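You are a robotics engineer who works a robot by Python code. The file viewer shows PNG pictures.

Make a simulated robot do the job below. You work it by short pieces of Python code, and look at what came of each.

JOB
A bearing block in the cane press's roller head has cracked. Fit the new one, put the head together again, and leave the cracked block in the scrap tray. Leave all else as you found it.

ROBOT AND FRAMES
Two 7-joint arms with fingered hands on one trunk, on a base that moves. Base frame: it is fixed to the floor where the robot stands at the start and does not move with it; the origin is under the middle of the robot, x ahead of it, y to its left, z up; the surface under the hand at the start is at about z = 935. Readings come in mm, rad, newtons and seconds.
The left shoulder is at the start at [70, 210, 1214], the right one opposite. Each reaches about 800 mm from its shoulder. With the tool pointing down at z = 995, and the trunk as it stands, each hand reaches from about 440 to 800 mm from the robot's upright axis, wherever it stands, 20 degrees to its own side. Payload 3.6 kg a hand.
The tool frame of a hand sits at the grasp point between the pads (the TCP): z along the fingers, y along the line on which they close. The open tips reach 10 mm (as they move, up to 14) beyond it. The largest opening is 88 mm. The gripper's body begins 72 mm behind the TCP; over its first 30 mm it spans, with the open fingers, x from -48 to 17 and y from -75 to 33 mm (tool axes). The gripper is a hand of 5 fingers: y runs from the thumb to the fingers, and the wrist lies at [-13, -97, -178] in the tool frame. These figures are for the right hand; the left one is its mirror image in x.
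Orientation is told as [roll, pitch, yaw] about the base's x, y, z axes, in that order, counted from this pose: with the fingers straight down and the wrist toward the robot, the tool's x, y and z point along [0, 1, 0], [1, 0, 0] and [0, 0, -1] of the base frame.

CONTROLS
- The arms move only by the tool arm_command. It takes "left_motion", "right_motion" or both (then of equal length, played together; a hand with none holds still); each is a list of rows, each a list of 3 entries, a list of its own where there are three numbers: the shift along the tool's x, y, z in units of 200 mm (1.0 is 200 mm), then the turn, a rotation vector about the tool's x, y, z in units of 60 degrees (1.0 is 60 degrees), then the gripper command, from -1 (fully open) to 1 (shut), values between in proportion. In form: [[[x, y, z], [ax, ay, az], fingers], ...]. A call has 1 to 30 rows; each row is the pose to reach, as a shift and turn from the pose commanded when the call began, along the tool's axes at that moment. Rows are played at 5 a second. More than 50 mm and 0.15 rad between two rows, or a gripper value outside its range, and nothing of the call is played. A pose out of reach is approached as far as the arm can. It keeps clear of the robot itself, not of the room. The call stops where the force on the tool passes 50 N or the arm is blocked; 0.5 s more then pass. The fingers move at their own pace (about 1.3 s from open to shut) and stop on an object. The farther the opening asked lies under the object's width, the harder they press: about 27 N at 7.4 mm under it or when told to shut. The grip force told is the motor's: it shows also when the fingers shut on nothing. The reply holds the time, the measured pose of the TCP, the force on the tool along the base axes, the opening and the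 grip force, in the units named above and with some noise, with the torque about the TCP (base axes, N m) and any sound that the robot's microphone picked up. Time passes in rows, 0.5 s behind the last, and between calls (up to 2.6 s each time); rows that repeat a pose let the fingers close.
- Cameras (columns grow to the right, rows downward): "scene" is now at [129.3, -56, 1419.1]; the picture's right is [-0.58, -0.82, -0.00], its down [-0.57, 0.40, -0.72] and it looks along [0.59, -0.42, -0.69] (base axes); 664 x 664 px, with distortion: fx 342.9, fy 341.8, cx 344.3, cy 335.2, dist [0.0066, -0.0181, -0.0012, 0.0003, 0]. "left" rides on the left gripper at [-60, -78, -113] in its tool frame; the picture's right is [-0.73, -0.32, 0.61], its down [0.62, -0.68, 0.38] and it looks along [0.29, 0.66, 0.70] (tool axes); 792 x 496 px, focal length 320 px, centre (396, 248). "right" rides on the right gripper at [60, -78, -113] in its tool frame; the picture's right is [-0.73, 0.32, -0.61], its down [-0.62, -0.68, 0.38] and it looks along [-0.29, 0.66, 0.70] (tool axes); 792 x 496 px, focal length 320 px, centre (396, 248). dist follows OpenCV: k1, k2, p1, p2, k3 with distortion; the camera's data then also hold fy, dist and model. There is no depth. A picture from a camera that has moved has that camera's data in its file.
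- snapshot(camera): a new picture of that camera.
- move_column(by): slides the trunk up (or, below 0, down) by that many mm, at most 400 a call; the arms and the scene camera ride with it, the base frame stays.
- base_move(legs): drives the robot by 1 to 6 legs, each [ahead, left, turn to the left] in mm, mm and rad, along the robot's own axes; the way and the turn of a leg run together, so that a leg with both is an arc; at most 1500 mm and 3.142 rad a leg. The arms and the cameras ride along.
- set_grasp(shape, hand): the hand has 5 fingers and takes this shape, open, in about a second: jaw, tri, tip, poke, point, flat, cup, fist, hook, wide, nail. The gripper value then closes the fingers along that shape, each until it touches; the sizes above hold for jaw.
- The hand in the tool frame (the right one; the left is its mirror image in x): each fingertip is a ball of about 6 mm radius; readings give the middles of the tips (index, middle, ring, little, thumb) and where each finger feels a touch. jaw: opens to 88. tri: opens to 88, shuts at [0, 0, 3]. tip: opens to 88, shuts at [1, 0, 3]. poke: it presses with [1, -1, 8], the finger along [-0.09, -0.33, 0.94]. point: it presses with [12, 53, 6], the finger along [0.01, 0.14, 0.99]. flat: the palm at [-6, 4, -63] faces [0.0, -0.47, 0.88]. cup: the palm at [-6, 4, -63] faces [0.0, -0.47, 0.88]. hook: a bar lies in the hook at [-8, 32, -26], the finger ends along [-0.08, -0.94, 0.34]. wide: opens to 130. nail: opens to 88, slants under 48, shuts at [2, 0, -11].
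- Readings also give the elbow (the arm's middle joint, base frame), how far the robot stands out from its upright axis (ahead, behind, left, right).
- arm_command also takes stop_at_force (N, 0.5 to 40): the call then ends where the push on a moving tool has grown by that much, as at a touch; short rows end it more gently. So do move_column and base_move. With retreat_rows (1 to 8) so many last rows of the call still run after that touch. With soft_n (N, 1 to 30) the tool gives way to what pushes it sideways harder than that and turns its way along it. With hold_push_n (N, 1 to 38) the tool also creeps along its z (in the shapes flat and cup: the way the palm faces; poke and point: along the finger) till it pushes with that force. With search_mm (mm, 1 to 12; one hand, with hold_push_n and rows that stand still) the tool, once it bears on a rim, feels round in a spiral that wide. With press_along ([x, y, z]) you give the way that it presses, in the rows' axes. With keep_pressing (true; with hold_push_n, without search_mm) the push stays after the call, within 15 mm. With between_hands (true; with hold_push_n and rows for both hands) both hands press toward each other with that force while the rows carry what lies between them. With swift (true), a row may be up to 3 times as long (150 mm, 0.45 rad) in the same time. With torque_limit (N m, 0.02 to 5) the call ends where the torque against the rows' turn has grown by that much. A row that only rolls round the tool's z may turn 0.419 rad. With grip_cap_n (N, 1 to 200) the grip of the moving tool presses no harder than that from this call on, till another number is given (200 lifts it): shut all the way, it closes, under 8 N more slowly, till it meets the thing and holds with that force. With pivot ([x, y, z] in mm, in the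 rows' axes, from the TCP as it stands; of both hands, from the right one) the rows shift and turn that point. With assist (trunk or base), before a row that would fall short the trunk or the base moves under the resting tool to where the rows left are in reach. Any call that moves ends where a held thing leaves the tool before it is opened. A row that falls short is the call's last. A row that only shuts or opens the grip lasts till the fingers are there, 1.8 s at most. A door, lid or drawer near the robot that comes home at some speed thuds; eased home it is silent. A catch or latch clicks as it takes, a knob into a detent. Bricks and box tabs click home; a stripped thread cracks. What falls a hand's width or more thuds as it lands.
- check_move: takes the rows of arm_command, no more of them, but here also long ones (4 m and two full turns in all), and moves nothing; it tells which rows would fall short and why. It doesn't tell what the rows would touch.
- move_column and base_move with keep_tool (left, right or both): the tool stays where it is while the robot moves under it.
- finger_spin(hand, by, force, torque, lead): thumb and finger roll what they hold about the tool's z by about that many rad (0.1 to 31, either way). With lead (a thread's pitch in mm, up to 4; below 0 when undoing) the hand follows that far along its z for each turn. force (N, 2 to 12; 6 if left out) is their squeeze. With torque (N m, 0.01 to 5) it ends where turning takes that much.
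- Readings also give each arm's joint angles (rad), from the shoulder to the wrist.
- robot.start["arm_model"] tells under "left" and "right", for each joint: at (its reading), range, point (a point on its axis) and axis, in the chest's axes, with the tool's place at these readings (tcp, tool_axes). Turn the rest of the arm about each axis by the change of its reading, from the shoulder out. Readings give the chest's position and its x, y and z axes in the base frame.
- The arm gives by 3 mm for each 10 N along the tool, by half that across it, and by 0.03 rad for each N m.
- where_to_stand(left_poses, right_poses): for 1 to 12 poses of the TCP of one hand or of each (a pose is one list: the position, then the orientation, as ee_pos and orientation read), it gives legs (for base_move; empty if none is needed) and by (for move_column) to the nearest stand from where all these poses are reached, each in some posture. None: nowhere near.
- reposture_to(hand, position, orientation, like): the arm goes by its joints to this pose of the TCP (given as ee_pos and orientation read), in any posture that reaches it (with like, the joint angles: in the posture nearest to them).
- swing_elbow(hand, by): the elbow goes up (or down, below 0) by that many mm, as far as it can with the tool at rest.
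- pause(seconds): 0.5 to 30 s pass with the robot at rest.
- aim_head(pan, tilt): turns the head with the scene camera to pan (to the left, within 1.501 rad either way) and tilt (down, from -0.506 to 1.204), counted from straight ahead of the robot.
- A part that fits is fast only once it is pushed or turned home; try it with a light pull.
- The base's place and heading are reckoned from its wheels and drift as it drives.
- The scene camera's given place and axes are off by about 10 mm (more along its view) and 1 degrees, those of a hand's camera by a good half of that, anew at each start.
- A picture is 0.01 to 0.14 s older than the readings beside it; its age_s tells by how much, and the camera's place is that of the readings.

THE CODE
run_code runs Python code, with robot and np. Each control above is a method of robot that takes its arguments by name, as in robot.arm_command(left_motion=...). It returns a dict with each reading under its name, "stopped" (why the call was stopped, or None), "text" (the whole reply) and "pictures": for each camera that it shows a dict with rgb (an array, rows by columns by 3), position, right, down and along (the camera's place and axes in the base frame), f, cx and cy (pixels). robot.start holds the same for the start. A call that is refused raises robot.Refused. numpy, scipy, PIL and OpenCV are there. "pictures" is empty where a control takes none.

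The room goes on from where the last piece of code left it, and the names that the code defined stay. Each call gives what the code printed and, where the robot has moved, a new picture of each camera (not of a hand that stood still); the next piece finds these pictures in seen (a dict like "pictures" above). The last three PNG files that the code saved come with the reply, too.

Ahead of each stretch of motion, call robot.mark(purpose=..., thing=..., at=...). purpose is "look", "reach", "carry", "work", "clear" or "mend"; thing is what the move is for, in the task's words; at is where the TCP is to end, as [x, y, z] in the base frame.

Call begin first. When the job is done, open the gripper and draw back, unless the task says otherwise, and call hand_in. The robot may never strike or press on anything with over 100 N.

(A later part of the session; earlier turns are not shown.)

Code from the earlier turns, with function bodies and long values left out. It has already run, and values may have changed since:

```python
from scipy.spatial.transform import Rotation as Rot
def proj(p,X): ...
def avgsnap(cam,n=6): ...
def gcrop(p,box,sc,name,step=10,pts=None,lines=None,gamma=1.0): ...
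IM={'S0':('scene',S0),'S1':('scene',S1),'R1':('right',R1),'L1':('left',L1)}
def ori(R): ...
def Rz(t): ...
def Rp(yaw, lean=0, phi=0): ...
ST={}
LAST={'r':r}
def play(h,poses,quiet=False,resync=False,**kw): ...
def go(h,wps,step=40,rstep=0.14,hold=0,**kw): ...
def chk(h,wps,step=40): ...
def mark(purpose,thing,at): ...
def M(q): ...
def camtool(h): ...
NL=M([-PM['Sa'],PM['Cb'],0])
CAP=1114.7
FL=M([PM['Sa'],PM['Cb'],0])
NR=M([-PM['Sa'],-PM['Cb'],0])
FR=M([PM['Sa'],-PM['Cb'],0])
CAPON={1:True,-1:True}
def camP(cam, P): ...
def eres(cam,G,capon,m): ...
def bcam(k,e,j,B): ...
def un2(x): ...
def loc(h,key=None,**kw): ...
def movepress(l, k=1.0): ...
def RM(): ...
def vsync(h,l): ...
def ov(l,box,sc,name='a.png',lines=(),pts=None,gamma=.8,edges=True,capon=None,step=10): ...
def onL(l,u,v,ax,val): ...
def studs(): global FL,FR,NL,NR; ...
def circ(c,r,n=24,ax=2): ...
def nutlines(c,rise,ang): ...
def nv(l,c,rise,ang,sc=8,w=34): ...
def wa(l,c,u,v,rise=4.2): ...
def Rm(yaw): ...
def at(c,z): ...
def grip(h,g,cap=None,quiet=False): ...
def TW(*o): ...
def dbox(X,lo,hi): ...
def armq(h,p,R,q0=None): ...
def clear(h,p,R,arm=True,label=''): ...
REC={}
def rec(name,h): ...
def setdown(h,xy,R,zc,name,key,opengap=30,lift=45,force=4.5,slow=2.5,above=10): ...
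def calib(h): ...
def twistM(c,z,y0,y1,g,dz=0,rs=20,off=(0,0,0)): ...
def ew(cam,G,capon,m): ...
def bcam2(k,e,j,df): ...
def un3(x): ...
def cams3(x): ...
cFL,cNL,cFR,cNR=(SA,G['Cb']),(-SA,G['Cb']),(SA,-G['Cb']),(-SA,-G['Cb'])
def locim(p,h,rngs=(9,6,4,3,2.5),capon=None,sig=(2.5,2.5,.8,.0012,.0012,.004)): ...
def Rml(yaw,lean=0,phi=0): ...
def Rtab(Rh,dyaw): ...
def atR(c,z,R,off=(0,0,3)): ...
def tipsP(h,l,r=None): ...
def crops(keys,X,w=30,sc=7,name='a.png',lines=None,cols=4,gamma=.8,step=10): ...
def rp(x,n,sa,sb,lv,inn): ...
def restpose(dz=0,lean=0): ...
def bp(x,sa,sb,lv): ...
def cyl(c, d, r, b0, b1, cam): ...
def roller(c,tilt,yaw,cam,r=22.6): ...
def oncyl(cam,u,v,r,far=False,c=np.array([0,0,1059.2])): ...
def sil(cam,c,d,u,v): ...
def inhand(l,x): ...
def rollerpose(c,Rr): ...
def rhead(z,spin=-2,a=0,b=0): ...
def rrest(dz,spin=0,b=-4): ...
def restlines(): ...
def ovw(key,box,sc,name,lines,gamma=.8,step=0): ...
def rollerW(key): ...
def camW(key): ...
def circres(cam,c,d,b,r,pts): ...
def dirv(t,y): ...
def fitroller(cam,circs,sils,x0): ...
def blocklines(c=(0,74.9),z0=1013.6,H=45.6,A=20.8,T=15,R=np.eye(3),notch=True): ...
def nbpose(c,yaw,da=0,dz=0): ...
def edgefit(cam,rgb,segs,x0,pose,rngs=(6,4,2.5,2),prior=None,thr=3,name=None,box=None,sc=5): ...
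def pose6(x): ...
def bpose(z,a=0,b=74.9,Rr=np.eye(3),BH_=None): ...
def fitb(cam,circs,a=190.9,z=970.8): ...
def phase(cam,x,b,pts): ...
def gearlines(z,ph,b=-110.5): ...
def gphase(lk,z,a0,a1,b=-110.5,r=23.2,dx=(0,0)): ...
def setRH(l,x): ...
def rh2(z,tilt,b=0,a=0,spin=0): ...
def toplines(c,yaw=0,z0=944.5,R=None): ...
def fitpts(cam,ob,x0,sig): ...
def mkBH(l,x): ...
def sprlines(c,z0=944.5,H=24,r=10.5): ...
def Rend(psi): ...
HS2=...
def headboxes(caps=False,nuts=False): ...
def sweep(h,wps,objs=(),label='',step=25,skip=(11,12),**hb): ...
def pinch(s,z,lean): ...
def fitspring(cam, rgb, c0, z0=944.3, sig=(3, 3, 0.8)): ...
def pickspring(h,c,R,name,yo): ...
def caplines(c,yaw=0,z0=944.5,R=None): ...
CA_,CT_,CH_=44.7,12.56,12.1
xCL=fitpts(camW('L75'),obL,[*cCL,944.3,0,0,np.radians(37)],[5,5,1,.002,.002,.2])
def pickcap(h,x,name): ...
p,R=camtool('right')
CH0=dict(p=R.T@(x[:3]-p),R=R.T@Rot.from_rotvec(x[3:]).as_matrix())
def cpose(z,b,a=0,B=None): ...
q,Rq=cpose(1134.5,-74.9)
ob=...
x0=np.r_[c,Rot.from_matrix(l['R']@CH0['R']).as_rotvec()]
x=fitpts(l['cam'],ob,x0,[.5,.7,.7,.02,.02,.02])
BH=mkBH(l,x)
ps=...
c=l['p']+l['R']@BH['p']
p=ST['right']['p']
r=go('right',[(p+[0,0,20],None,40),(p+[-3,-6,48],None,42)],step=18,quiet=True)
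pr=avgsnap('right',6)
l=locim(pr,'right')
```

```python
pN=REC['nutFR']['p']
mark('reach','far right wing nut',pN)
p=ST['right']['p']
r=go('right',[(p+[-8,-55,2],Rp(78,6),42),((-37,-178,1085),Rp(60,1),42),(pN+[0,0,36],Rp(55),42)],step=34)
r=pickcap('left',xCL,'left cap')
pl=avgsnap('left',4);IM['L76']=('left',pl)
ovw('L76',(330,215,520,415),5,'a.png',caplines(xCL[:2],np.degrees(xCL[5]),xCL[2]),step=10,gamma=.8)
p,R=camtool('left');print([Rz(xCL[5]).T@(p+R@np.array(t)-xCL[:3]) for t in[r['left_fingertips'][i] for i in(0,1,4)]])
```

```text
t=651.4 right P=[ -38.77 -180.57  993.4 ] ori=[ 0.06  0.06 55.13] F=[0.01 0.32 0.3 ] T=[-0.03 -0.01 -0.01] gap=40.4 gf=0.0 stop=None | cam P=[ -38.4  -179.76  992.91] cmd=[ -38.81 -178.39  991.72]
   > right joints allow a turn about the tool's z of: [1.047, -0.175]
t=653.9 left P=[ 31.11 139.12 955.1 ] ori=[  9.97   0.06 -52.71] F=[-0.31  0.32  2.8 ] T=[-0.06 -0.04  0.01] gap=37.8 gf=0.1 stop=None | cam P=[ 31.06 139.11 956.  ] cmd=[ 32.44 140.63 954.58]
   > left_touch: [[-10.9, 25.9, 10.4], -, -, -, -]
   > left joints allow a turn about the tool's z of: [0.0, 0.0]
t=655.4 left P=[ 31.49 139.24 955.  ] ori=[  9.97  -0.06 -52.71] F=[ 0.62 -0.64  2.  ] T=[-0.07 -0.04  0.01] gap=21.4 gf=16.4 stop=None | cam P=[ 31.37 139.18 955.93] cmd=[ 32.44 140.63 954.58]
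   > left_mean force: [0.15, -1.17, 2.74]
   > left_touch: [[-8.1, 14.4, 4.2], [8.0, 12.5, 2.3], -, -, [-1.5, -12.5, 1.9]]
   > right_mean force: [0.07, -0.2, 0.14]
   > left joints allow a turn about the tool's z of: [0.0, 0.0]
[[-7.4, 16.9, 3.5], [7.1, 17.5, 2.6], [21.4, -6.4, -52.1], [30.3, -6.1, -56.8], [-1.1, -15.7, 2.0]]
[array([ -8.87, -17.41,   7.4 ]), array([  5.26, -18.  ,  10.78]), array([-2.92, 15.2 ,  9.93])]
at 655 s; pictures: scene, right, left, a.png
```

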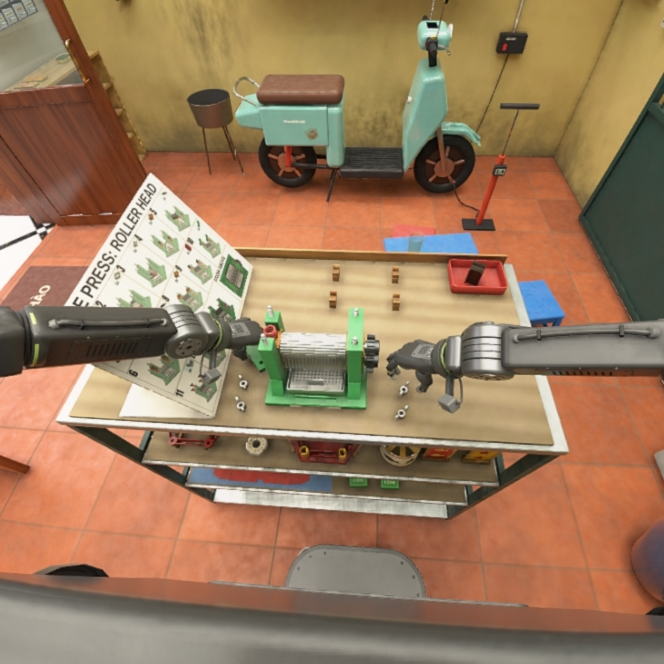

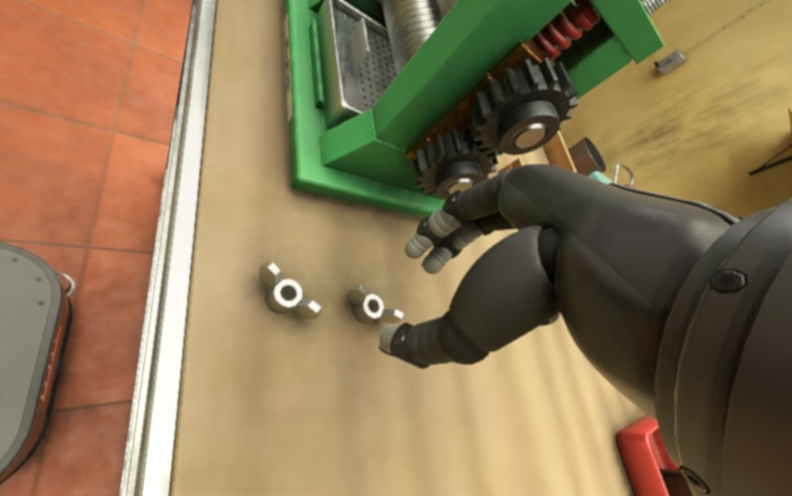

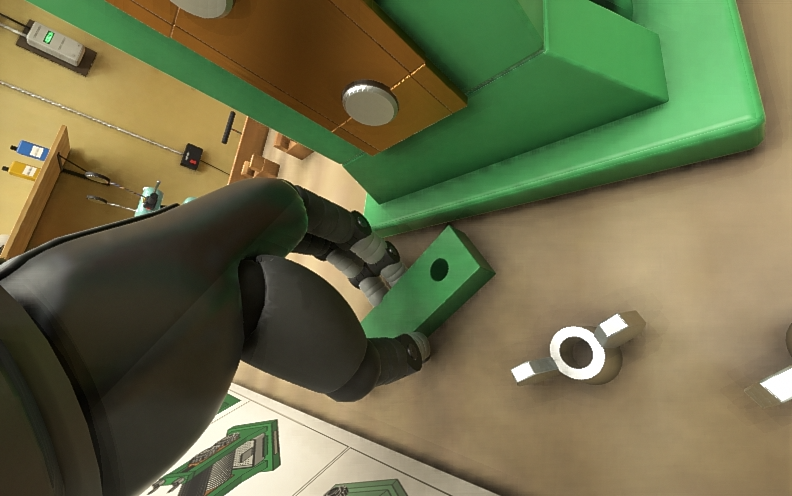

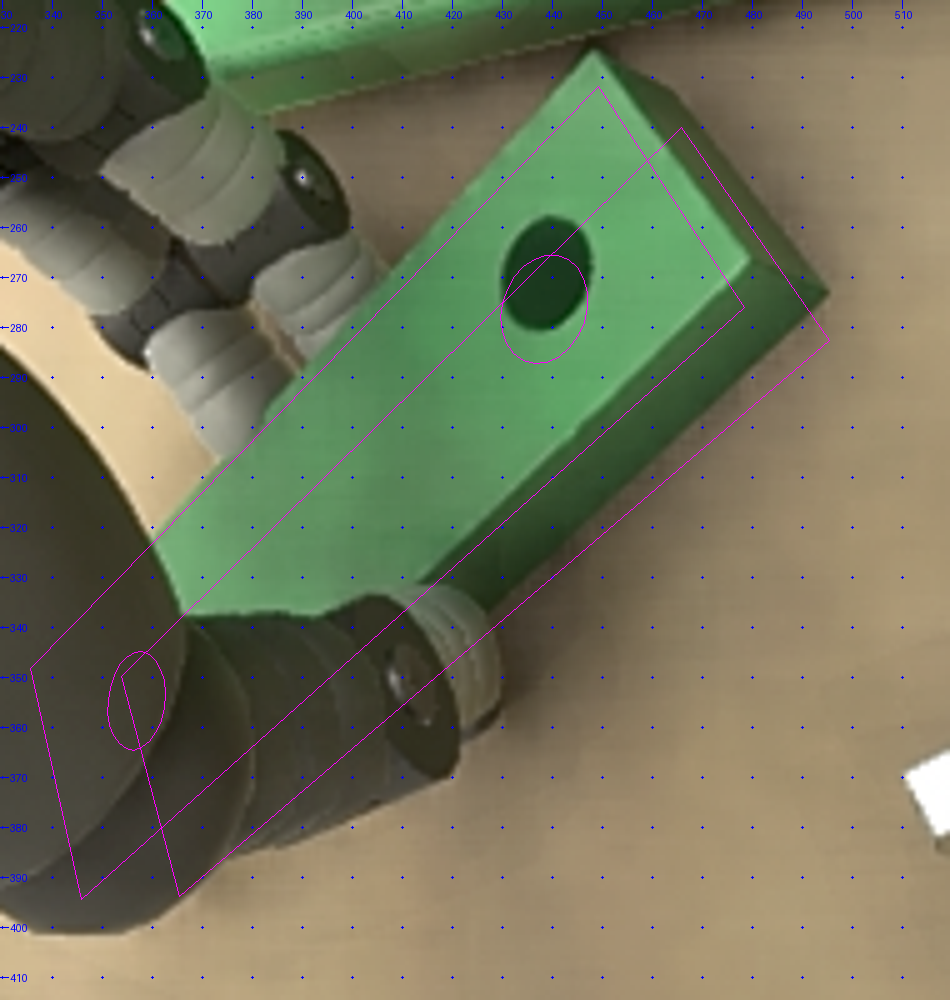

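```python
ob=[((-CA_,-CT_,CH_),(448.3,223.5)),((-CA_,CT_,CH_),(479.7,266)),((-CA_,CT_,0),(495.5,273)),((-CA_,-CT_,0),(464,232.5)),((-30,0,CH_),(438.7,269.3))]
x=fitpts(camW('L76'),ob,xCL,[4,4,1.5,.003,.003,.1])
CS=[((-43,-CT_,CH_),(-16,-CT_,CH_)),((8,-CT_,CH_),(17,-CT_,CH_)),((-43,CT_,CH_),(-6,CT_,CH_)),((-43,CT_,0),(-10,CT_,0)),((-CA_,-11,CH_),(-CA_,11,CH_)),((-CA_,-11,0),(-CA_,11,0))]
hl=[(-30+4.75*np.cos(u),4.75*np.sin(u),CH_) for u in np.linspace(0,2*np.pi,11)];CS+=list(zip(hl[:-1],hl[1:]))
f=edgefit(camW('L76'),IM['L76'][1]['rgb'],CS,x,pose6,rngs=(2.5,2),prior=lambda y:(y-x)/[1,1,1,.003,.003,.05]);x=f['x'];print(x[:3],np.degrees(x[3:]),f['res'])
CH0=dict(p=R.T@(x[:3]-p),R=R.T@Rot.from_rotvec(x[3:]).as_matrix());print(CH0['p'],[Rz(x[5]).T@(p+R@np.array(t)-x[:3]) for t in[r['left_fingertips'][i] for i in(0,1,4)]])
mark('carry','left cap',cpose(1102.5,74.9)[0])
p=ST['left']['p'];q,Rq=cpose(1134.5,74.9)
wps=[(p+[0,3,40],None,None),((30,150,1110),Rtab(Rq,26),None),(q+[10,45,24],Rtab(Rq,8),None),(q+[0,3,13],Rq,None),(q,Rq,None)]
r=go('left',wps,step=28)
print(r['left_fingertips'])
pl=avgsnap('left',4);IM['L77']=('left',pl);l=locim(pl,'left');print(l['p'],np.degrees(ori(l['R'])),l['n'],l['med'],l['sd'][:3])
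x0=np.r_[l['p']+l['R']@CH0['p'],Rot.from_matrix(l['R']@CH0['R']).as_rotvec()];print(x0[:3],np.degrees(x0[3:]))
f=edgefit(l['cam'],pl['rgb'],CS,x0,pose6,rngs=(4,2.5,2),prior=lambda y:(y-x0)/[.5,.7,.7,.02,.02,.02],box=(330,200,520,400),name='a.png');print(f['x'][:3],np.degrees(f['x'][3:]),f['sd'][:3],np.degrees(f['sd'][3:]),f['res'])
```

```text
pos [ 31.6  138.74 944.63] rot [-0.03  0.   39.39] sd [0.53 0.39 0.65] [0.1  0.1  0.51] res [-0.1  0.9 -0.7 -0.3  0.4 -0.2  0.8  0.4 -0.2 -0.6]
[ 31.3  139.08 944.84] [-0.09 -0.02 39.49] [-0.28, -0.05, 0.44, -0.3, 0.01, 0.0, -0.47, -0.57, -0.45, -0.35, -0.25, -0.53, -0.67, -0.29, -0.27, -0.38]
[-2.02  0.03 10.9 ] [array([ -7.21, -16.6 ,   6.38]), array([  6.89, -17.74,   9.76]), array([-0.02, 15.75,  8.92])]
t=658.5 left P=[ -10.1    71.06 1145.5 ] ori=[ 10.08   0.   -91.84] F=[ 0.12 -0.38 -1.1 ] T=[-0.01  0.02 -0.02] gap=21.6 gf=15.9 stop=None | cam P=[  -9.18   70.91 1145.58] cmd=[  -9.01   71.04 1145.59]
   > left_touch: [[-7.4, 13.1, 2.4], [6.8, 13.4, 3.9], -, -, [1.1, -12.3, 2.2]]
   > left joints allow a turn about the tool's z of: [2.443, -0.349]
[[-6.8, 17.4, 3.0], [7.1, 17.5, 2.6], [21.8, -5.6, -54.8], [31.4, -4.9, -58.8], [-0.3, -17.5, 2.5]]
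[  -0.22   75.71 1144.9 ] [ 10.04  -0.03 -92.2 ] 358 0.2785468743250153 [0.3  0.23 0.3 ]
[  -0.31   75.68 1133.81] [-0.08 -0.15 -0.02]
[   0.12   76.05 1133.9 ] [-0.81  0.01 -0.72] [0.25 0.38 0.47] [0.61 0.6  0.5 ] [-0.01, -0.01, 0.24, -0.02, 0.02, -0.26, -0.36, -0.36, 0.01, -0.0, -0.13, -0.39, -0.76, -0.26, -0.38, -0.5]
at 659 s; pictures: scene, left, a.png
```

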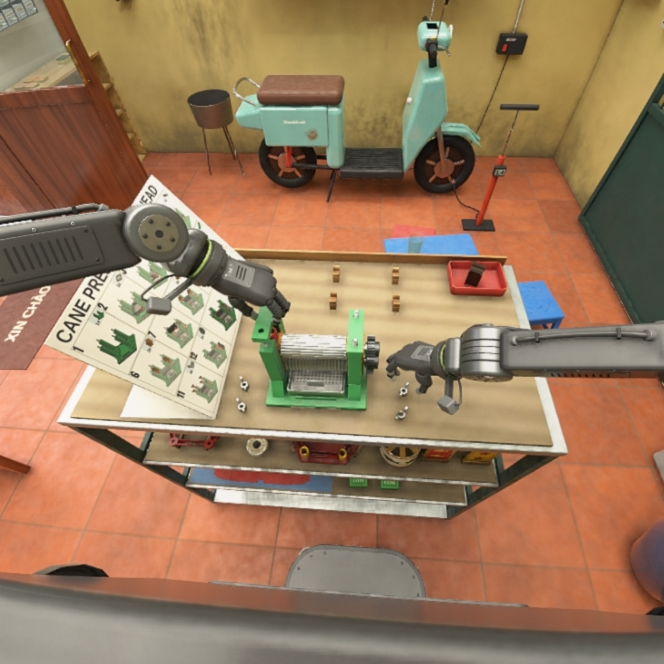

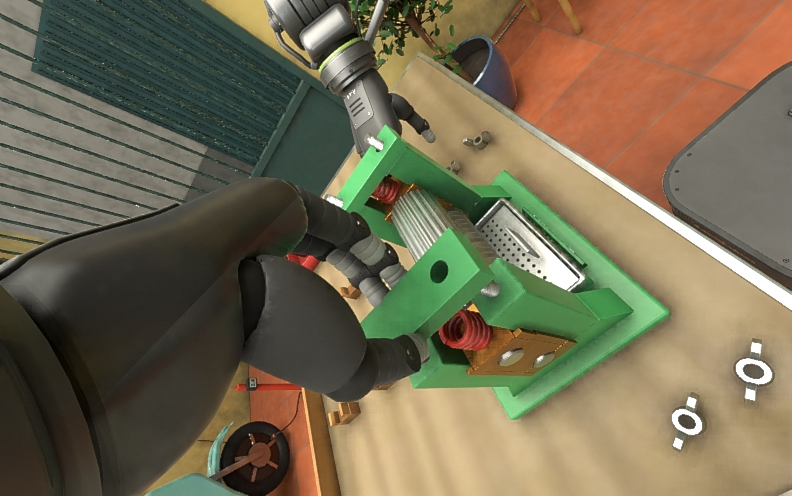

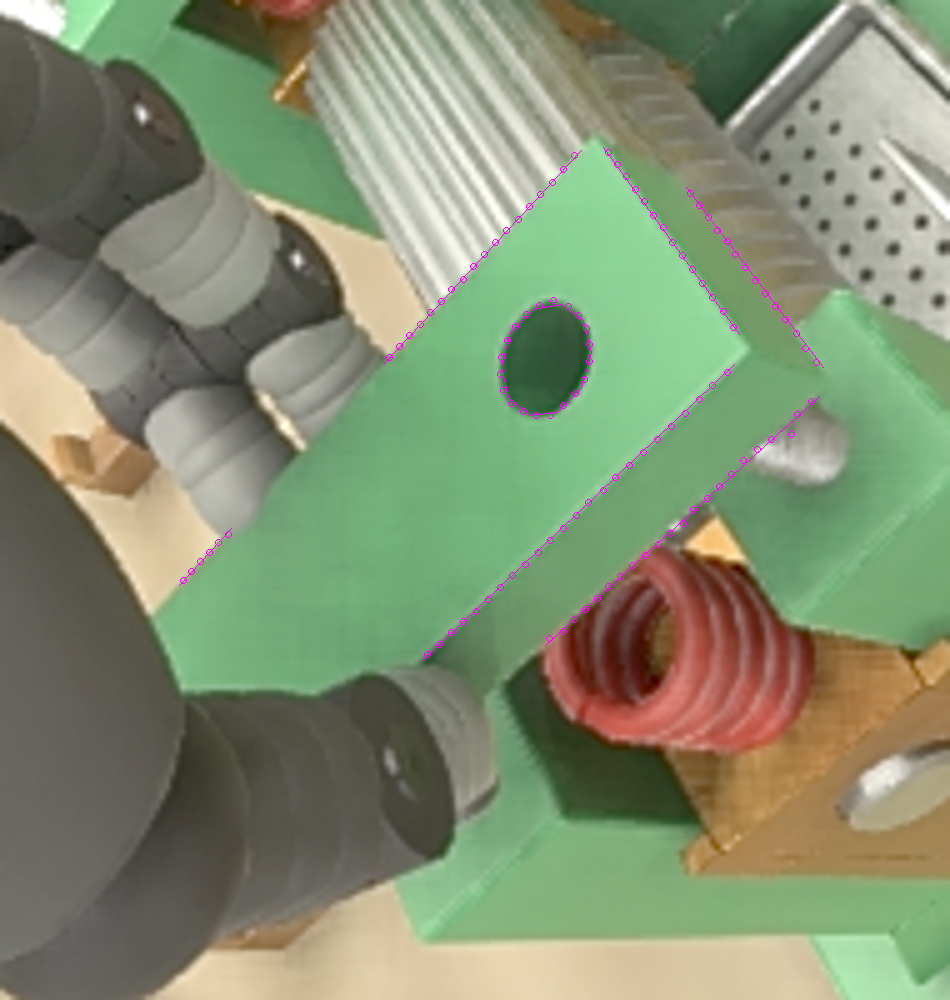

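```python
vsync('left',l);BH=mkBH(l,f['x'])
ps=[(*bpose(z,b=74.9),8) for z in(1133.5,1132.5,1131.2,1130,1128.5,1127,1125.5,1124,1122,1119,1115,1111,1107,1104,1102,1100,1098,1096)]
r=play('left',ps,stop_at_force=5)
print(r['left_fingertips'])
pl=avgsnap('left',4);IM['L78']=('left',pl);l=locim(pl,'left');c=l['p']+l['R']@BH['p'];print(l['p'],c)
ov(l,(330,200,540,400),5,'a.png',lines=caplines((0,74.9),z0=1102.55)+[circ([s*30,74.9,1128.7],4) for s in(-1,1)],gamma=.8,edges=False,step=0)
```

```text
t=661.3 left P=[  -9.19   70.82 1133.8 ] ori=[  9.8    0.74 -91.09] F=[-0.12  0.38 -1.9 ] T=[-0.03  0.01  0.01] gap=20.6 gf=16.3 stop=stopped in row 11 (left hand): the force on the tool changed by as much as was asked; the commanded pose now lies on the row's line, as far along as the tool got | cam P=[  -9.83   69.9  1132.49] cmd=[  -9.51   70.36 1133.15]
   > left_touch: [[-7.0, 12.3, 3.7], [6.6, 12.7, 3.1], -, -, [-0.5, -13.1, 1.7]]
   > left joints allow a turn about the tool's z of: [2.618, -0.349]
   > stopped in row 11 (left hand): the force on the tool changed by as much as was asked; the commanded pose now lies on the row's line, as far along as the tool got
[[-6.8, 17.4, 3.0], [7.2, 15.4, 2.4], [20.8, -4.4, -55.0], [31.4, -4.9, -58.8], [-0.3, -17.5, 2.5]]
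[  -0.14   74.54 1133.31] [   0.17   75.04 1122.31]
at 661 s; pictures: scene, left, a.png
```

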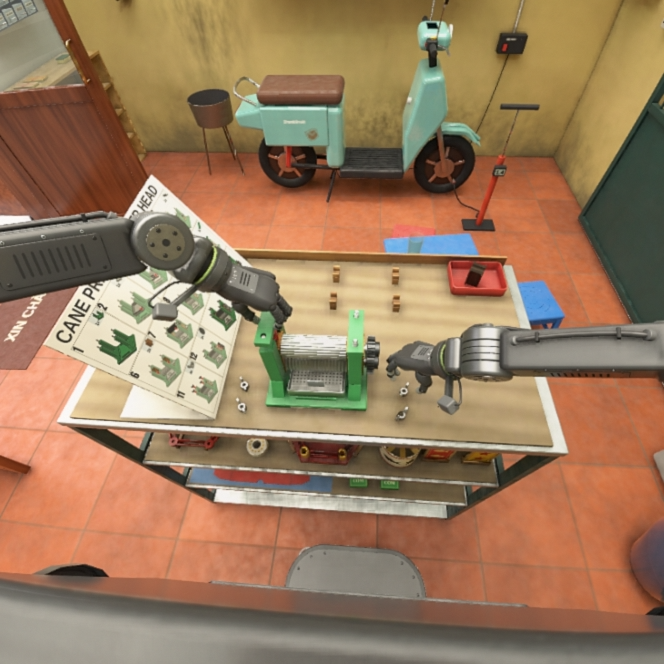

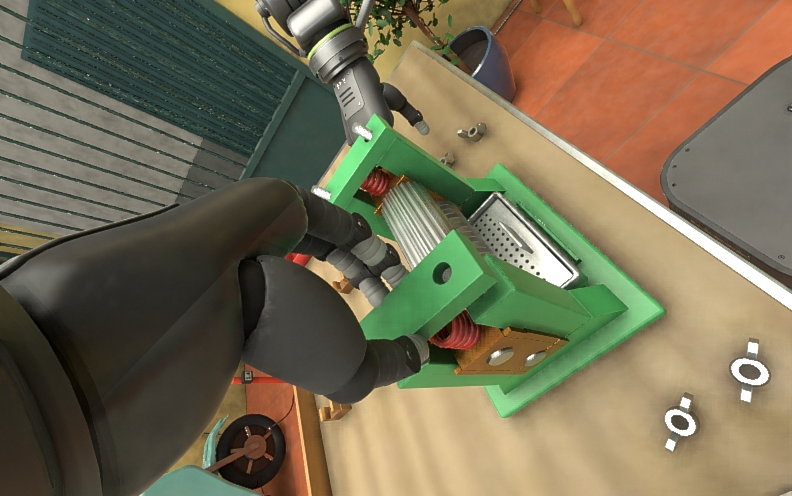

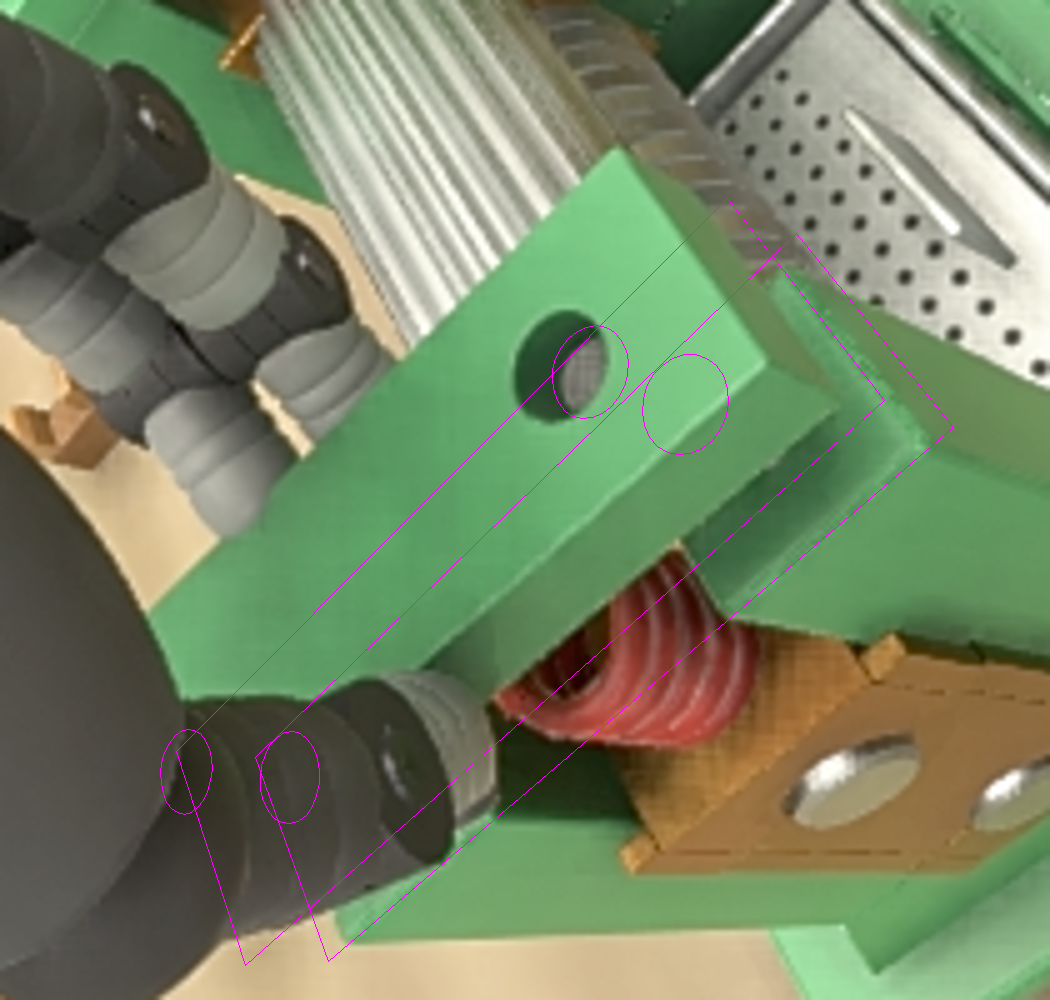

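```python
x0=np.r_[c,Rot.from_matrix(l['R']@BH['R']).as_rotvec()]
f=edgefit(l['cam'],pl['rgb'],CS,x0,pose6,rngs=(6,4,2.5,2),prior=lambda y:(y-x0)/[.7,.7,.7,.05,.05,.05],box=(330,200,520,400),name='a.png');print(f['x'][:3],np.degrees(f['x'][3:]),f['sd'][:3],np.degrees(f['sd'][3:]),f['res'])
Rb,tb=pose6(f['x']);print(tb+Rb@[-30,0,0],tb+Rb@[30,0,0])
```

```text
[   0.51   75.28 1122.14] [ 0.28 -2.08 -0.71] [0.28 0.39 0.49] [0.71 0.78 0.59] [0.02, -0.01, 0.0, 0.0, 0.02, -0.25, -0.24, -0.12, -0.13, -0.26, -0.64, -0.39, -0.62, -0.24, -0.24, -0.49]
[ -29.47   75.65 1121.05] [  30.49   74.9  1123.23]
at 661 s; pictures: a.png
```

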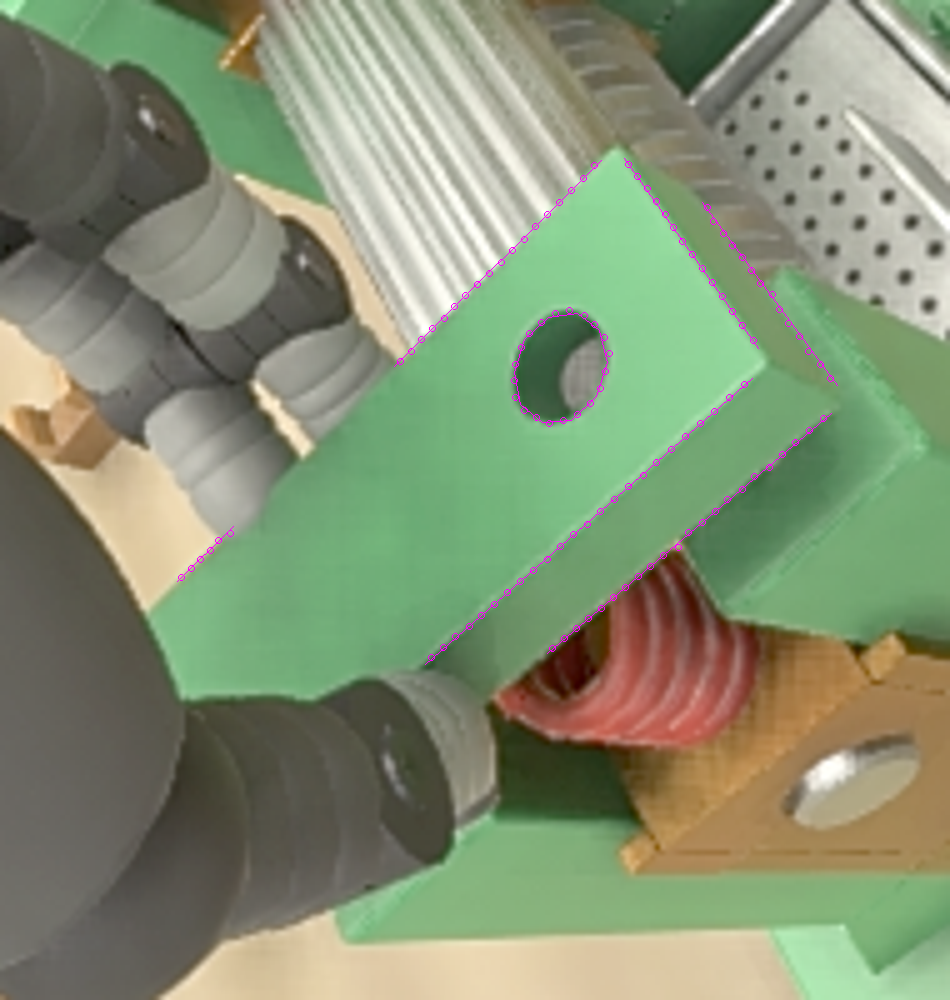

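```python
vsync('left',l);BH=mkBH(l,f['x'])
ps=[(*bpose(z,b=74.9),8) for z in(1121,1119,1116,1113,1110,1107,1104.5,1102.5,1100.5,1098.5,1096.5)]
r=play('left',ps,stop_at_force=6)
print(r['left_fingertips'])
pl=avgsnap('left',4);IM['L79']=('left',pl);l=locim(pl,'left');c=l['p']+l['R']@BH['p'];print(l['p'],c)
ov(l,(330,200,540,400),5,'a.png',lines=caplines((0,74.9),z0=1102.55)+[circ([s*30,74.9,1128.7],4) for s in(-1,1)],gamma=.8,edges=False,step=0)
```

```text
t=664.1 left P=[ -10.15   68.21 1114.6 ] ori=[  7.68   0.69 -90.46] F=[-1.02  1.25  1.  ] T=[-0.02 -0.02  0.04] gap=21.1 gf=15.9 stop=stopped in row 11 (left hand): the force on the tool changed by as much as was asked; the commanded pose now lies on the row's line, as far along as the tool got | cam P=[  -9.46   69.04 1114.32] cmd=[  -9.81   68.63 1114.46]
   > left_touch: [[-7.2, 13.5, 3.5], [6.4, 12.6, 2.4], -, -, [0.2, -12.8, 1.6]]
   > left joints allow a turn about the tool's z of: [2.443, -0.349]
   > stopped in row 11 (left hand): the force on the tool changed by as much as was asked; the commanded pose now lies on the row's line, as far along as the tool got
[[-7.5, 16.3, 3.6], [7.2, 15.4, 2.4], [20.8, -4.4, -55.0], [31.4, -4.9, -58.8], [-0.3, -17.5, 2.5]]
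[  -1.     73.33 1114.31] [  -0.77   74.05 1103.12]
at 664 s; pictures: scene, left, a.png
```

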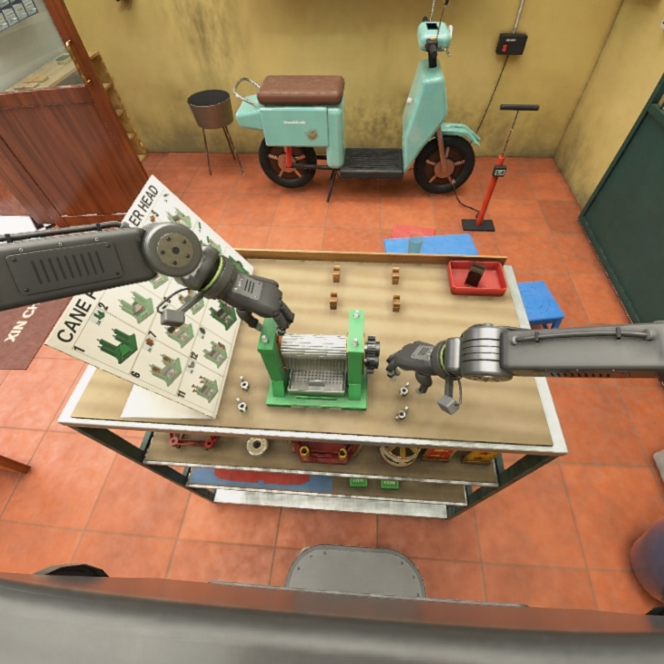

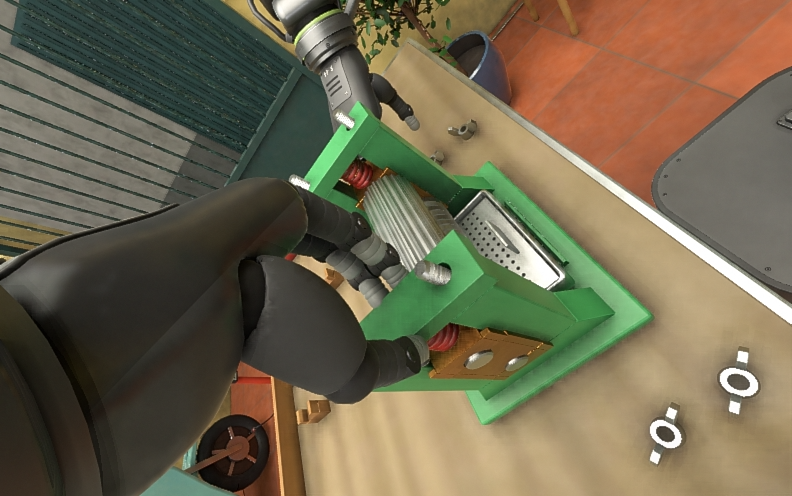

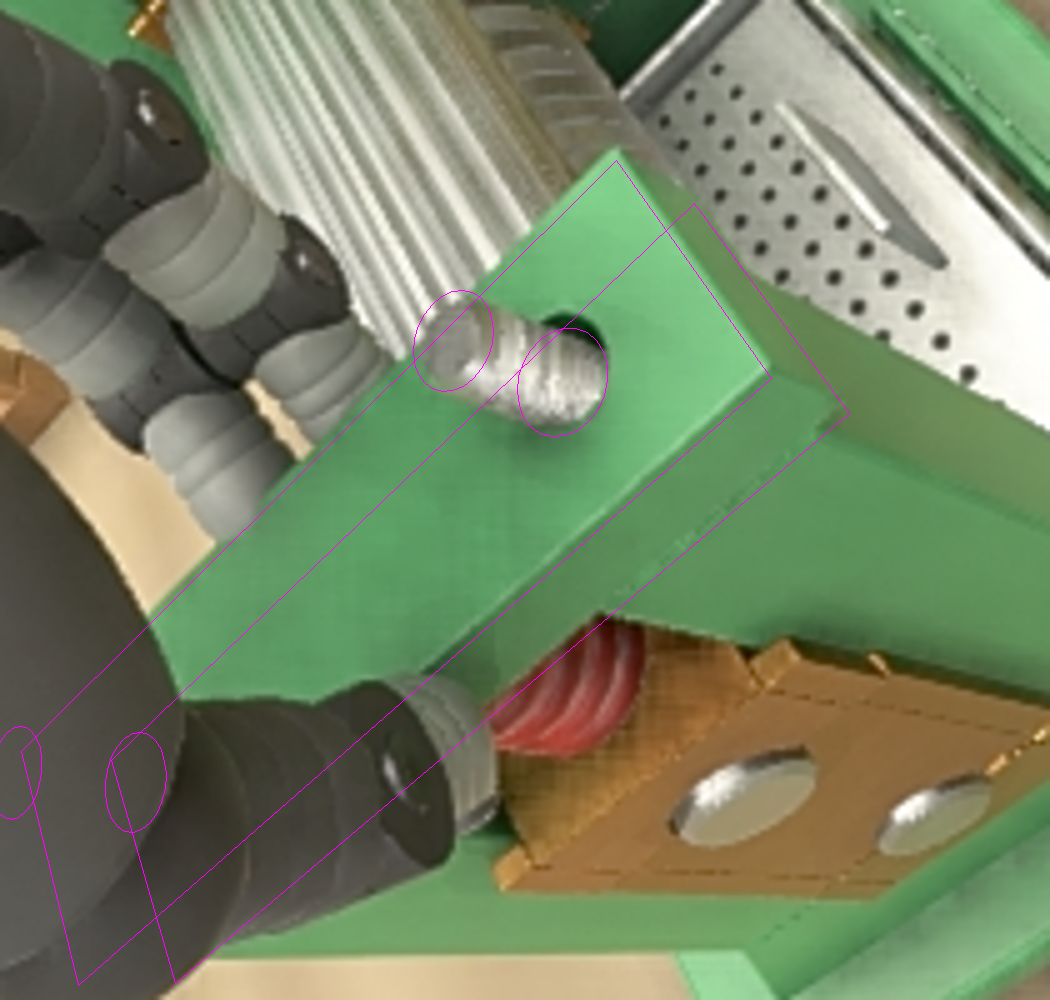

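```python
vsync('left',l)
p0=ST['left']['p'].copy()
mark('clear','left cap',p0+[0,0,48])
r=grip('left',38,quiet=True)
r=go('left',[(p0+[0,0,48],None,None)],step=20,stop_at_force=8)
CAPON[1]=True
l=loc('left','L80')
u,v=proj(l['cam'],[0,74.9,1110])[0]
ov(l,(u-130,v-90,u+130,v+90),4,'a.png',step=0)
```

```text
t=668.2 left P=[ -12.09   68.03 1162.6 ] ori=[  7.68   0.8  -90.46] F=[-0.21  0.67 -0.2 ] T=[ 0.02 -0.   -0.01] gap=38.7 gf=0.0 stop=None | cam P=[ -10.96   69.86 1162.51] cmd=[ -10.11   69.44 1162.31]
   > left joints allow a turn about the tool's z of: [2.269, -3.142]
loc left: tool in head frame [  -1.89   74.34 1162.51] ori [  7.74   0.66 -90.92] corr [ 0.03  0.68 -0.01] [-0.08  0.07  0.04] n=369 med=0.47 sd=[0.31 0.24 0.34]
at 668 s; pictures: scene, left, a.png
```

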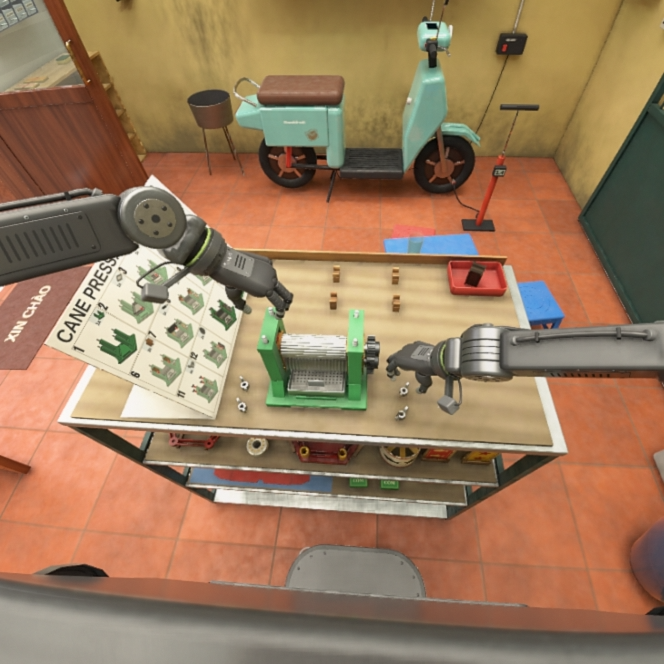

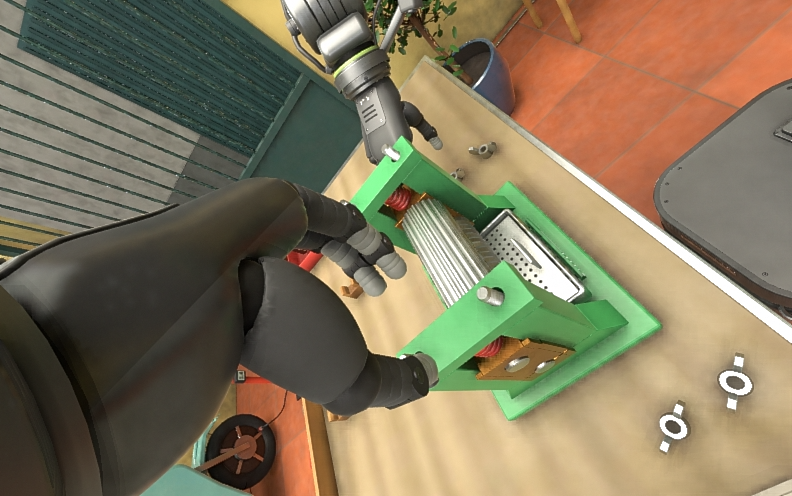

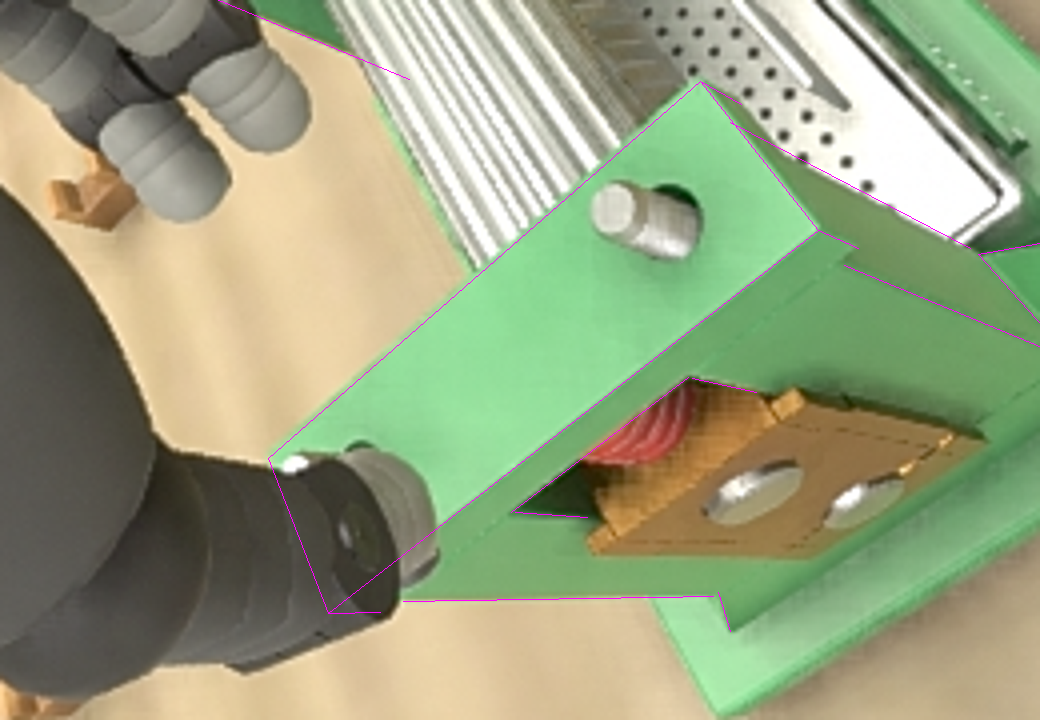

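```python
def nutW(c,ang,z0=944.5):
    u=np.array([np.cos(np.radians(ang)),np.sin(np.radians(ang)),0]);n=np.array([-u[1],u[0],0]);c0=np.array([c[0],c[1],z0])
    L=[circ(c0+[0,0,11],7.5),circ(c0+[0,0,11],4.2)]
    for sg in (1,-1):
        L.append([c0+sg*u*r_+n*w+[0,0,19] for r_,w in ((11.5,2),(16,2),(16,-2),(11.5,-2),(11.5,2))])
    return L
gcrop(l['rgb'],(645,340,765,465),8,'a.png',gamma=1.0)
for nm,(u,v) in dict(FL=(674,427),NL=(736,383)).items():
    print(nm,M(onL(l,u,v,2,955.5)))
```

```text
FL [-42.19 149.25 955.5 ]
NL [-89.19 142.94 955.5 ]
at 668 s; pictures: a.png
```

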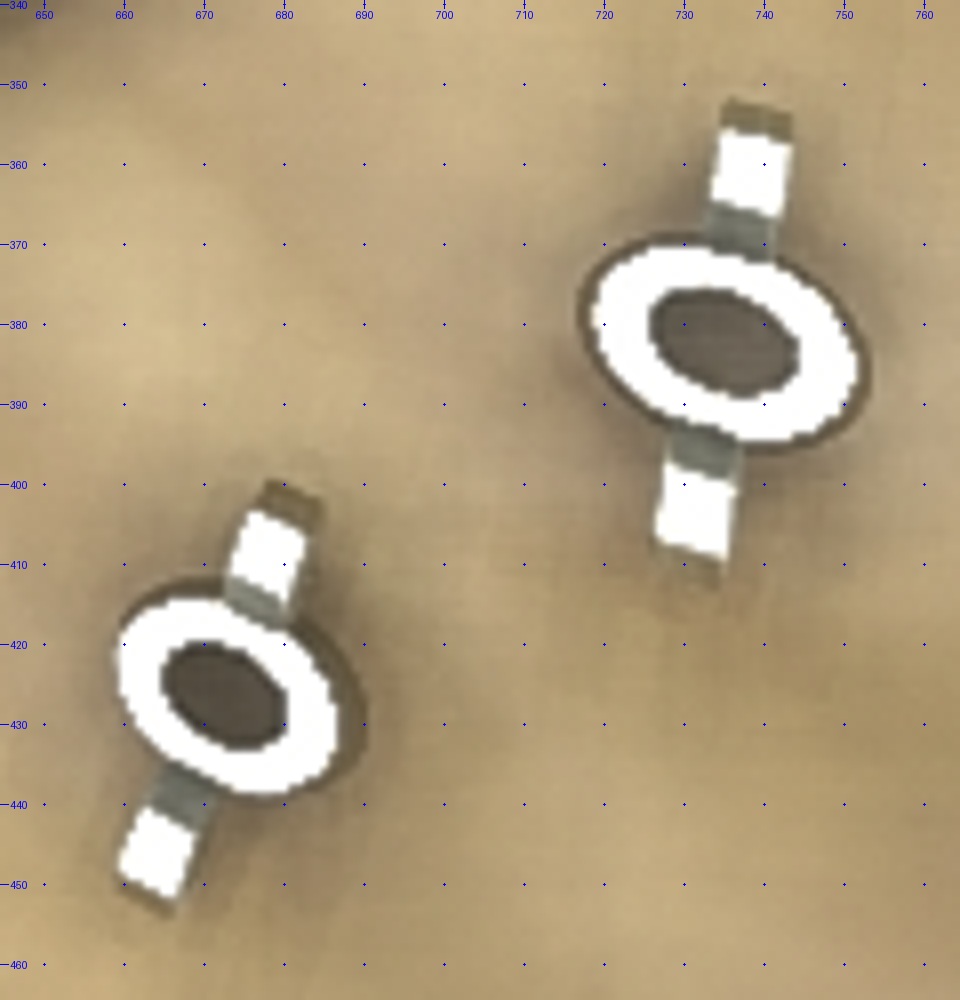

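```python
NP={}
for nm,(c,w1,w2) in dict(FL=((672.6,426.4),(678,409),(664,446)),NL=((735,382.2),(738.3,360.8),(731.5,403.5))).items():
    c_=M(onL(l,*c,2,955.5));a=M(onL(l,*w1,2,963.5));b=M(onL(l,*w2,2,963.5));d=b-a
    ang=np.degrees(np.arctan2(d[1],d[0]));print(nm,c_,(a+b)/2,np.linalg.norm(d),ang);NP[nm]=(c_[:2],ang)
print(Rp(-45))
studs();print(NL,FL,NR,FR)
# wrist ranges at the studs
for h,cs_ in (('left',(cFL,cNL)),('right',(cFR,cNR))):
    for c in cs_:
        for sgn in (1,-1):
            q=None;out=[]
            y0=-45 if h=='left' else 55
            for y in np.arange(y0,y0+sgn*200,sgn*10):
                q,e,mg,Pn=armq(h,at(c,CAP+14),Rm(y),q)
                if e>1.5: break
                out.append((int(y),round(mg,2)))
            print(h,c,sgn,out[-4:])
```

```text
FL [-41.74 148.66 955.5 ] [-41.63 148.67 963.5 ] 26.38616116309475 31.452798735688052
NL [-89.13 142.38 955.5 ] [-89.11 142.29 963.5 ] 26.702690467682583 39.14256367660374
[[ 0.71  0.71  0.  ]
 [ 0.71 -0.71  0.  ]
 [ 0.    0.   -1.  ]]
[-39.12  70.71   0.  ] [20.87 71.29  0.  ] [-37.68 -79.04   0.  ] [ 22.32 -78.46   0.  ]
left (30.0, np.float64(74.87475790846861)) 1 [(75, np.float64(0.03)), (85, np.float64(0.02)), (95, np.float64(0.0)), (105, np.float64(0.0))]
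left (30.0, np.float64(74.87475790846861)) -1 [(-95, np.float64(0.26)), (-105, np.float64(0.17)), (-115, np.float64(0.09)), (-125, np.float64(0.01))]
left (-30.0, np.float64(74.87475790846861)) 1 [(65, np.float64(0.04)), (75, np.float64(0.06)), (85, np.float64(0.07)), (95, np.float64(0.04))]
left (-30.0, np.float64(74.87475790846861)) -1 [(-105, np.float64(0.25)), (-115, np.float64(0.17)), (-125, np.float64(0.1)), (-135, np.float64(0.04))]
right (30.0, np.float64(-74.87475790846861)) 1 [(105, np.float64(0.28)), (115, np.float64(0.19)), (125, np.float64(0.09)), (135, np.float64(0.0))]
right (30.0, np.float64(-74.87475790846861)) -1 [(-35, np.float64(0.08)), (-45, np.float64(0.06)), (-55, np.float64(0.02)), (-65, np.float64(0.0))]
right (-30.0, np.float64(-74.87475790846861)) 1 [(115, np.float64(0.29)), (125, np.float64(0.21)), (135, np.float64(0.13)), (145, np.float64(0.05))]
right (-30.0, np.float64(-74.87475790846861)) -1 [(-45, np.float64(0.08)), (-55, np.float64(0.06)), (-65, np.float64(0.04)), (-75, np.float64(0.0))]
at 668 s; pictures: none, as the robot has not moved
```

```python
r=LAST['r'];print(r['left_fingertips'],r['right_fingertips'])
print(r['text'])
c_,ang=NP['FL'];Rg=Rp(ang-90)
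wps=[((-25,125,1158),Rp(-78,4),40),((*c_,1100),Rg,40),((*c_,985),Rg,40)]
sweep('left',wps,caps=True,label='down')
sweep('left',wps+[((*c_,954.5),Rg,36)],caps=True,label='down')
chk('left',wps)
```

```text
[[-7.0, 24.4, 3.5], [6.7, 25.2, 2.9], [21.2, -5.9, -46.3], [30.2, -7.4, -51.2], [-0.5, -25.5, 2.2]] [[7.4, 25.6, 3.4], [-6.8, 26.3, 4.4], [-21.2, -5.6, -46.5], [-30.0, -7.0, -51.5], [0.1, -27.1, 1.4]]
t: 668.2
left_ee_pos: [528.9, -114.7, 1162.6]
left_orientation: [0.134, 0.014, -1.883]
left_force: [0.0, 0.7, -0.2]
left_ft_torque: [0.02, -0.01, -0.01]
left_finger_gap: 38.7
left_gripper_force: 0.0
left_shape: tri
left_fingertips: [[-7.0, 24.4, 3.5], [6.7, 25.2, 2.9], [21.2, -5.9, -46.3], [30.2, -7.4, -51.2], [-0.5, -25.5, 2.2]]
left_joint angles: [1.6, 1.019, -1.803, 1.861, 1.963, -0.846, -0.988]
left_elbow: [400.9, 226.3, 1404.1]
right_ee_pos: [428.8, -343.6, 992.7]
right_orientation: [0.001, 0.001, 0.658]
right_force: [0.6, 1.2, 0.1]
right_ft_torque: [-0.03, 0.01, 0.0]
right_finger_gap: 40.4
right_gripper_force: 0.1
right_shape: tri
right_fingertips: [[7.4, 25.6, 3.4], [-6.8, 26.3, 4.4], [-21.2, -5.6, -46.5], [-30.0, -7.0, -51.5], [0.1, -27.1, 1.4]]
right_joint angles: [1.316, 0.724, -2.028, 1.84, 0.744, -0.452, 0.641]
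right_elbow: [196.6, -595.4, 1330.8]
left joints allow a turn about the tool's z of: [2.269, -3.142]
trunk travel left (down, up): [-940.0, 0.0]
robot x, y, heading: [20.1, -133.2, -0.304]
stands out: [527.0, 267.0, 528.0, 468.0]
chest position: [23.9, -132.3, 1403.5]
chest axes: [[0.9545, -0.2983, -0.0027], [0.2983, 0.9545, -0.0004], [0.0027, -0.0005, 1.0]]
head pan, tilt: [0.049, 0.948]
down 13 rows {'sheet': (12, 23, 12), 'head': (12, 18, 12), 'table': (32, 19, 12), 'ikmargin': (48, 0, 2)}
down 14 rows {'sheet': (-1, 22, 13), 'head': (12, 18, 12), 'table': (1, 19, 13), 'ikmargin': (48, 0, 2)}
every row is in reach
left fingertips at the last pose, as now bent (base frame): [[523.0, -56.0, 981.0], [537.0, -52.0, 981.0], [543.0, -19.0, 1030.0], [551.0, -16.0, 1036.0], [518.0, -5.0, 982.0]]
at 668 s; pictures: scene
```

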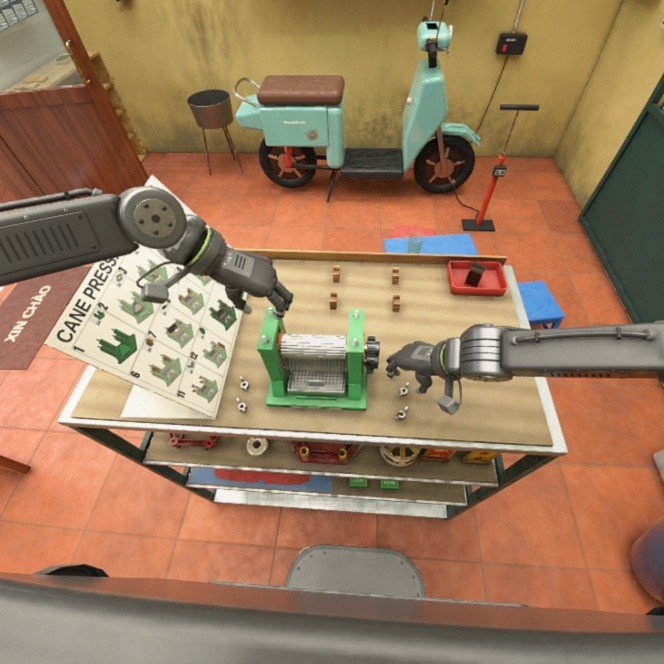

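```python
for nm in ('FL','NL'):
  c_,ang=NP[nm]
  for y in (-50,-45,-40):
    Rg=Rp(y)
    wps=[((-25,125,1158),Rp(-72,4),40),((*c_,1100),Rg,40),((*c_,985),Rg,40),((*c_,954.5),Rg,36)]
    sweep('left',wps,caps=True,label=f'{nm} {y}')
print(HS2)
```

```text
FL -50 15 rows {'sheet': (4, 22, 14), 'head': (15, 18, 9), 'table': (1, 19, 14), 'ikmargin': (50, 0, 7)}
FL -45 16 rows {'sheet': (9, 22, 15), 'head': (17, 18, 15), 'table': (1, 19, 15), 'ikmargin': (47, 0, 8)}
FL -40 17 rows {'sheet': (14, 22, 16), 'head': (19, 18, 16), 'table': (1, 19, 16), 'ikmargin': (44, 0, 9)}
NL -50 15 rows {'sheet': (18, 4, 14), 'head': (12, 18, 14), 'table': (1, 19, 14), 'ikmargin': (33, 0, 7)}
NL -45 16 rows {'sheet': (22, 20, 15), 'head': (13, 18, 15), 'table': (1, 19, 15), 'ikmargin': (30, 0, 8)}
NL -40 17 rows {'sheet': (23, 20, 16), 'head': (15, 18, 16), 'table': (1, 19, 16), 'ikmargin': (27, 0, 9)}
[[  15.   12.  -72.   24.]
 [  15.  -20.  -95.   32.]
 [  13.  -50. -120.   32.]
 [  13.  -75. -148.   35.]
 [  13.  -97. -178.   48.]
 [  -5.  -45.  -65.   17.]
 [   0.  -35.  -35.   11.]
 [ -60.  -78. -113.   20.]
 [ -66.  -92. -128.   24.]
 [ -30.  -88. -140.   15.]
 [  36.   10.  -70.   14.]
 [  -5.   30.  -40.   12.]
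 [  30.   30.  -40.   12.]
 [  40.   26.  -62.   10.]
 [  24.   28.  -58.   10.]
 [   8.   30.  -56.   10.]
 [  -7.   32.  -54.   11.]
 [  34.   16.  -35.    8.]
 [  23.   18.  -27.    8.]
 [   9.   18.  -22.    8.]
 [  -3.   46.  -24.    8.]
 [  -1.   29.    3.    6.]
 [   0.  -29.    2.    6.]
 [  40.   15.  -75.   10.]]
at 668 s; pictures: none, as the robot has not moved
```

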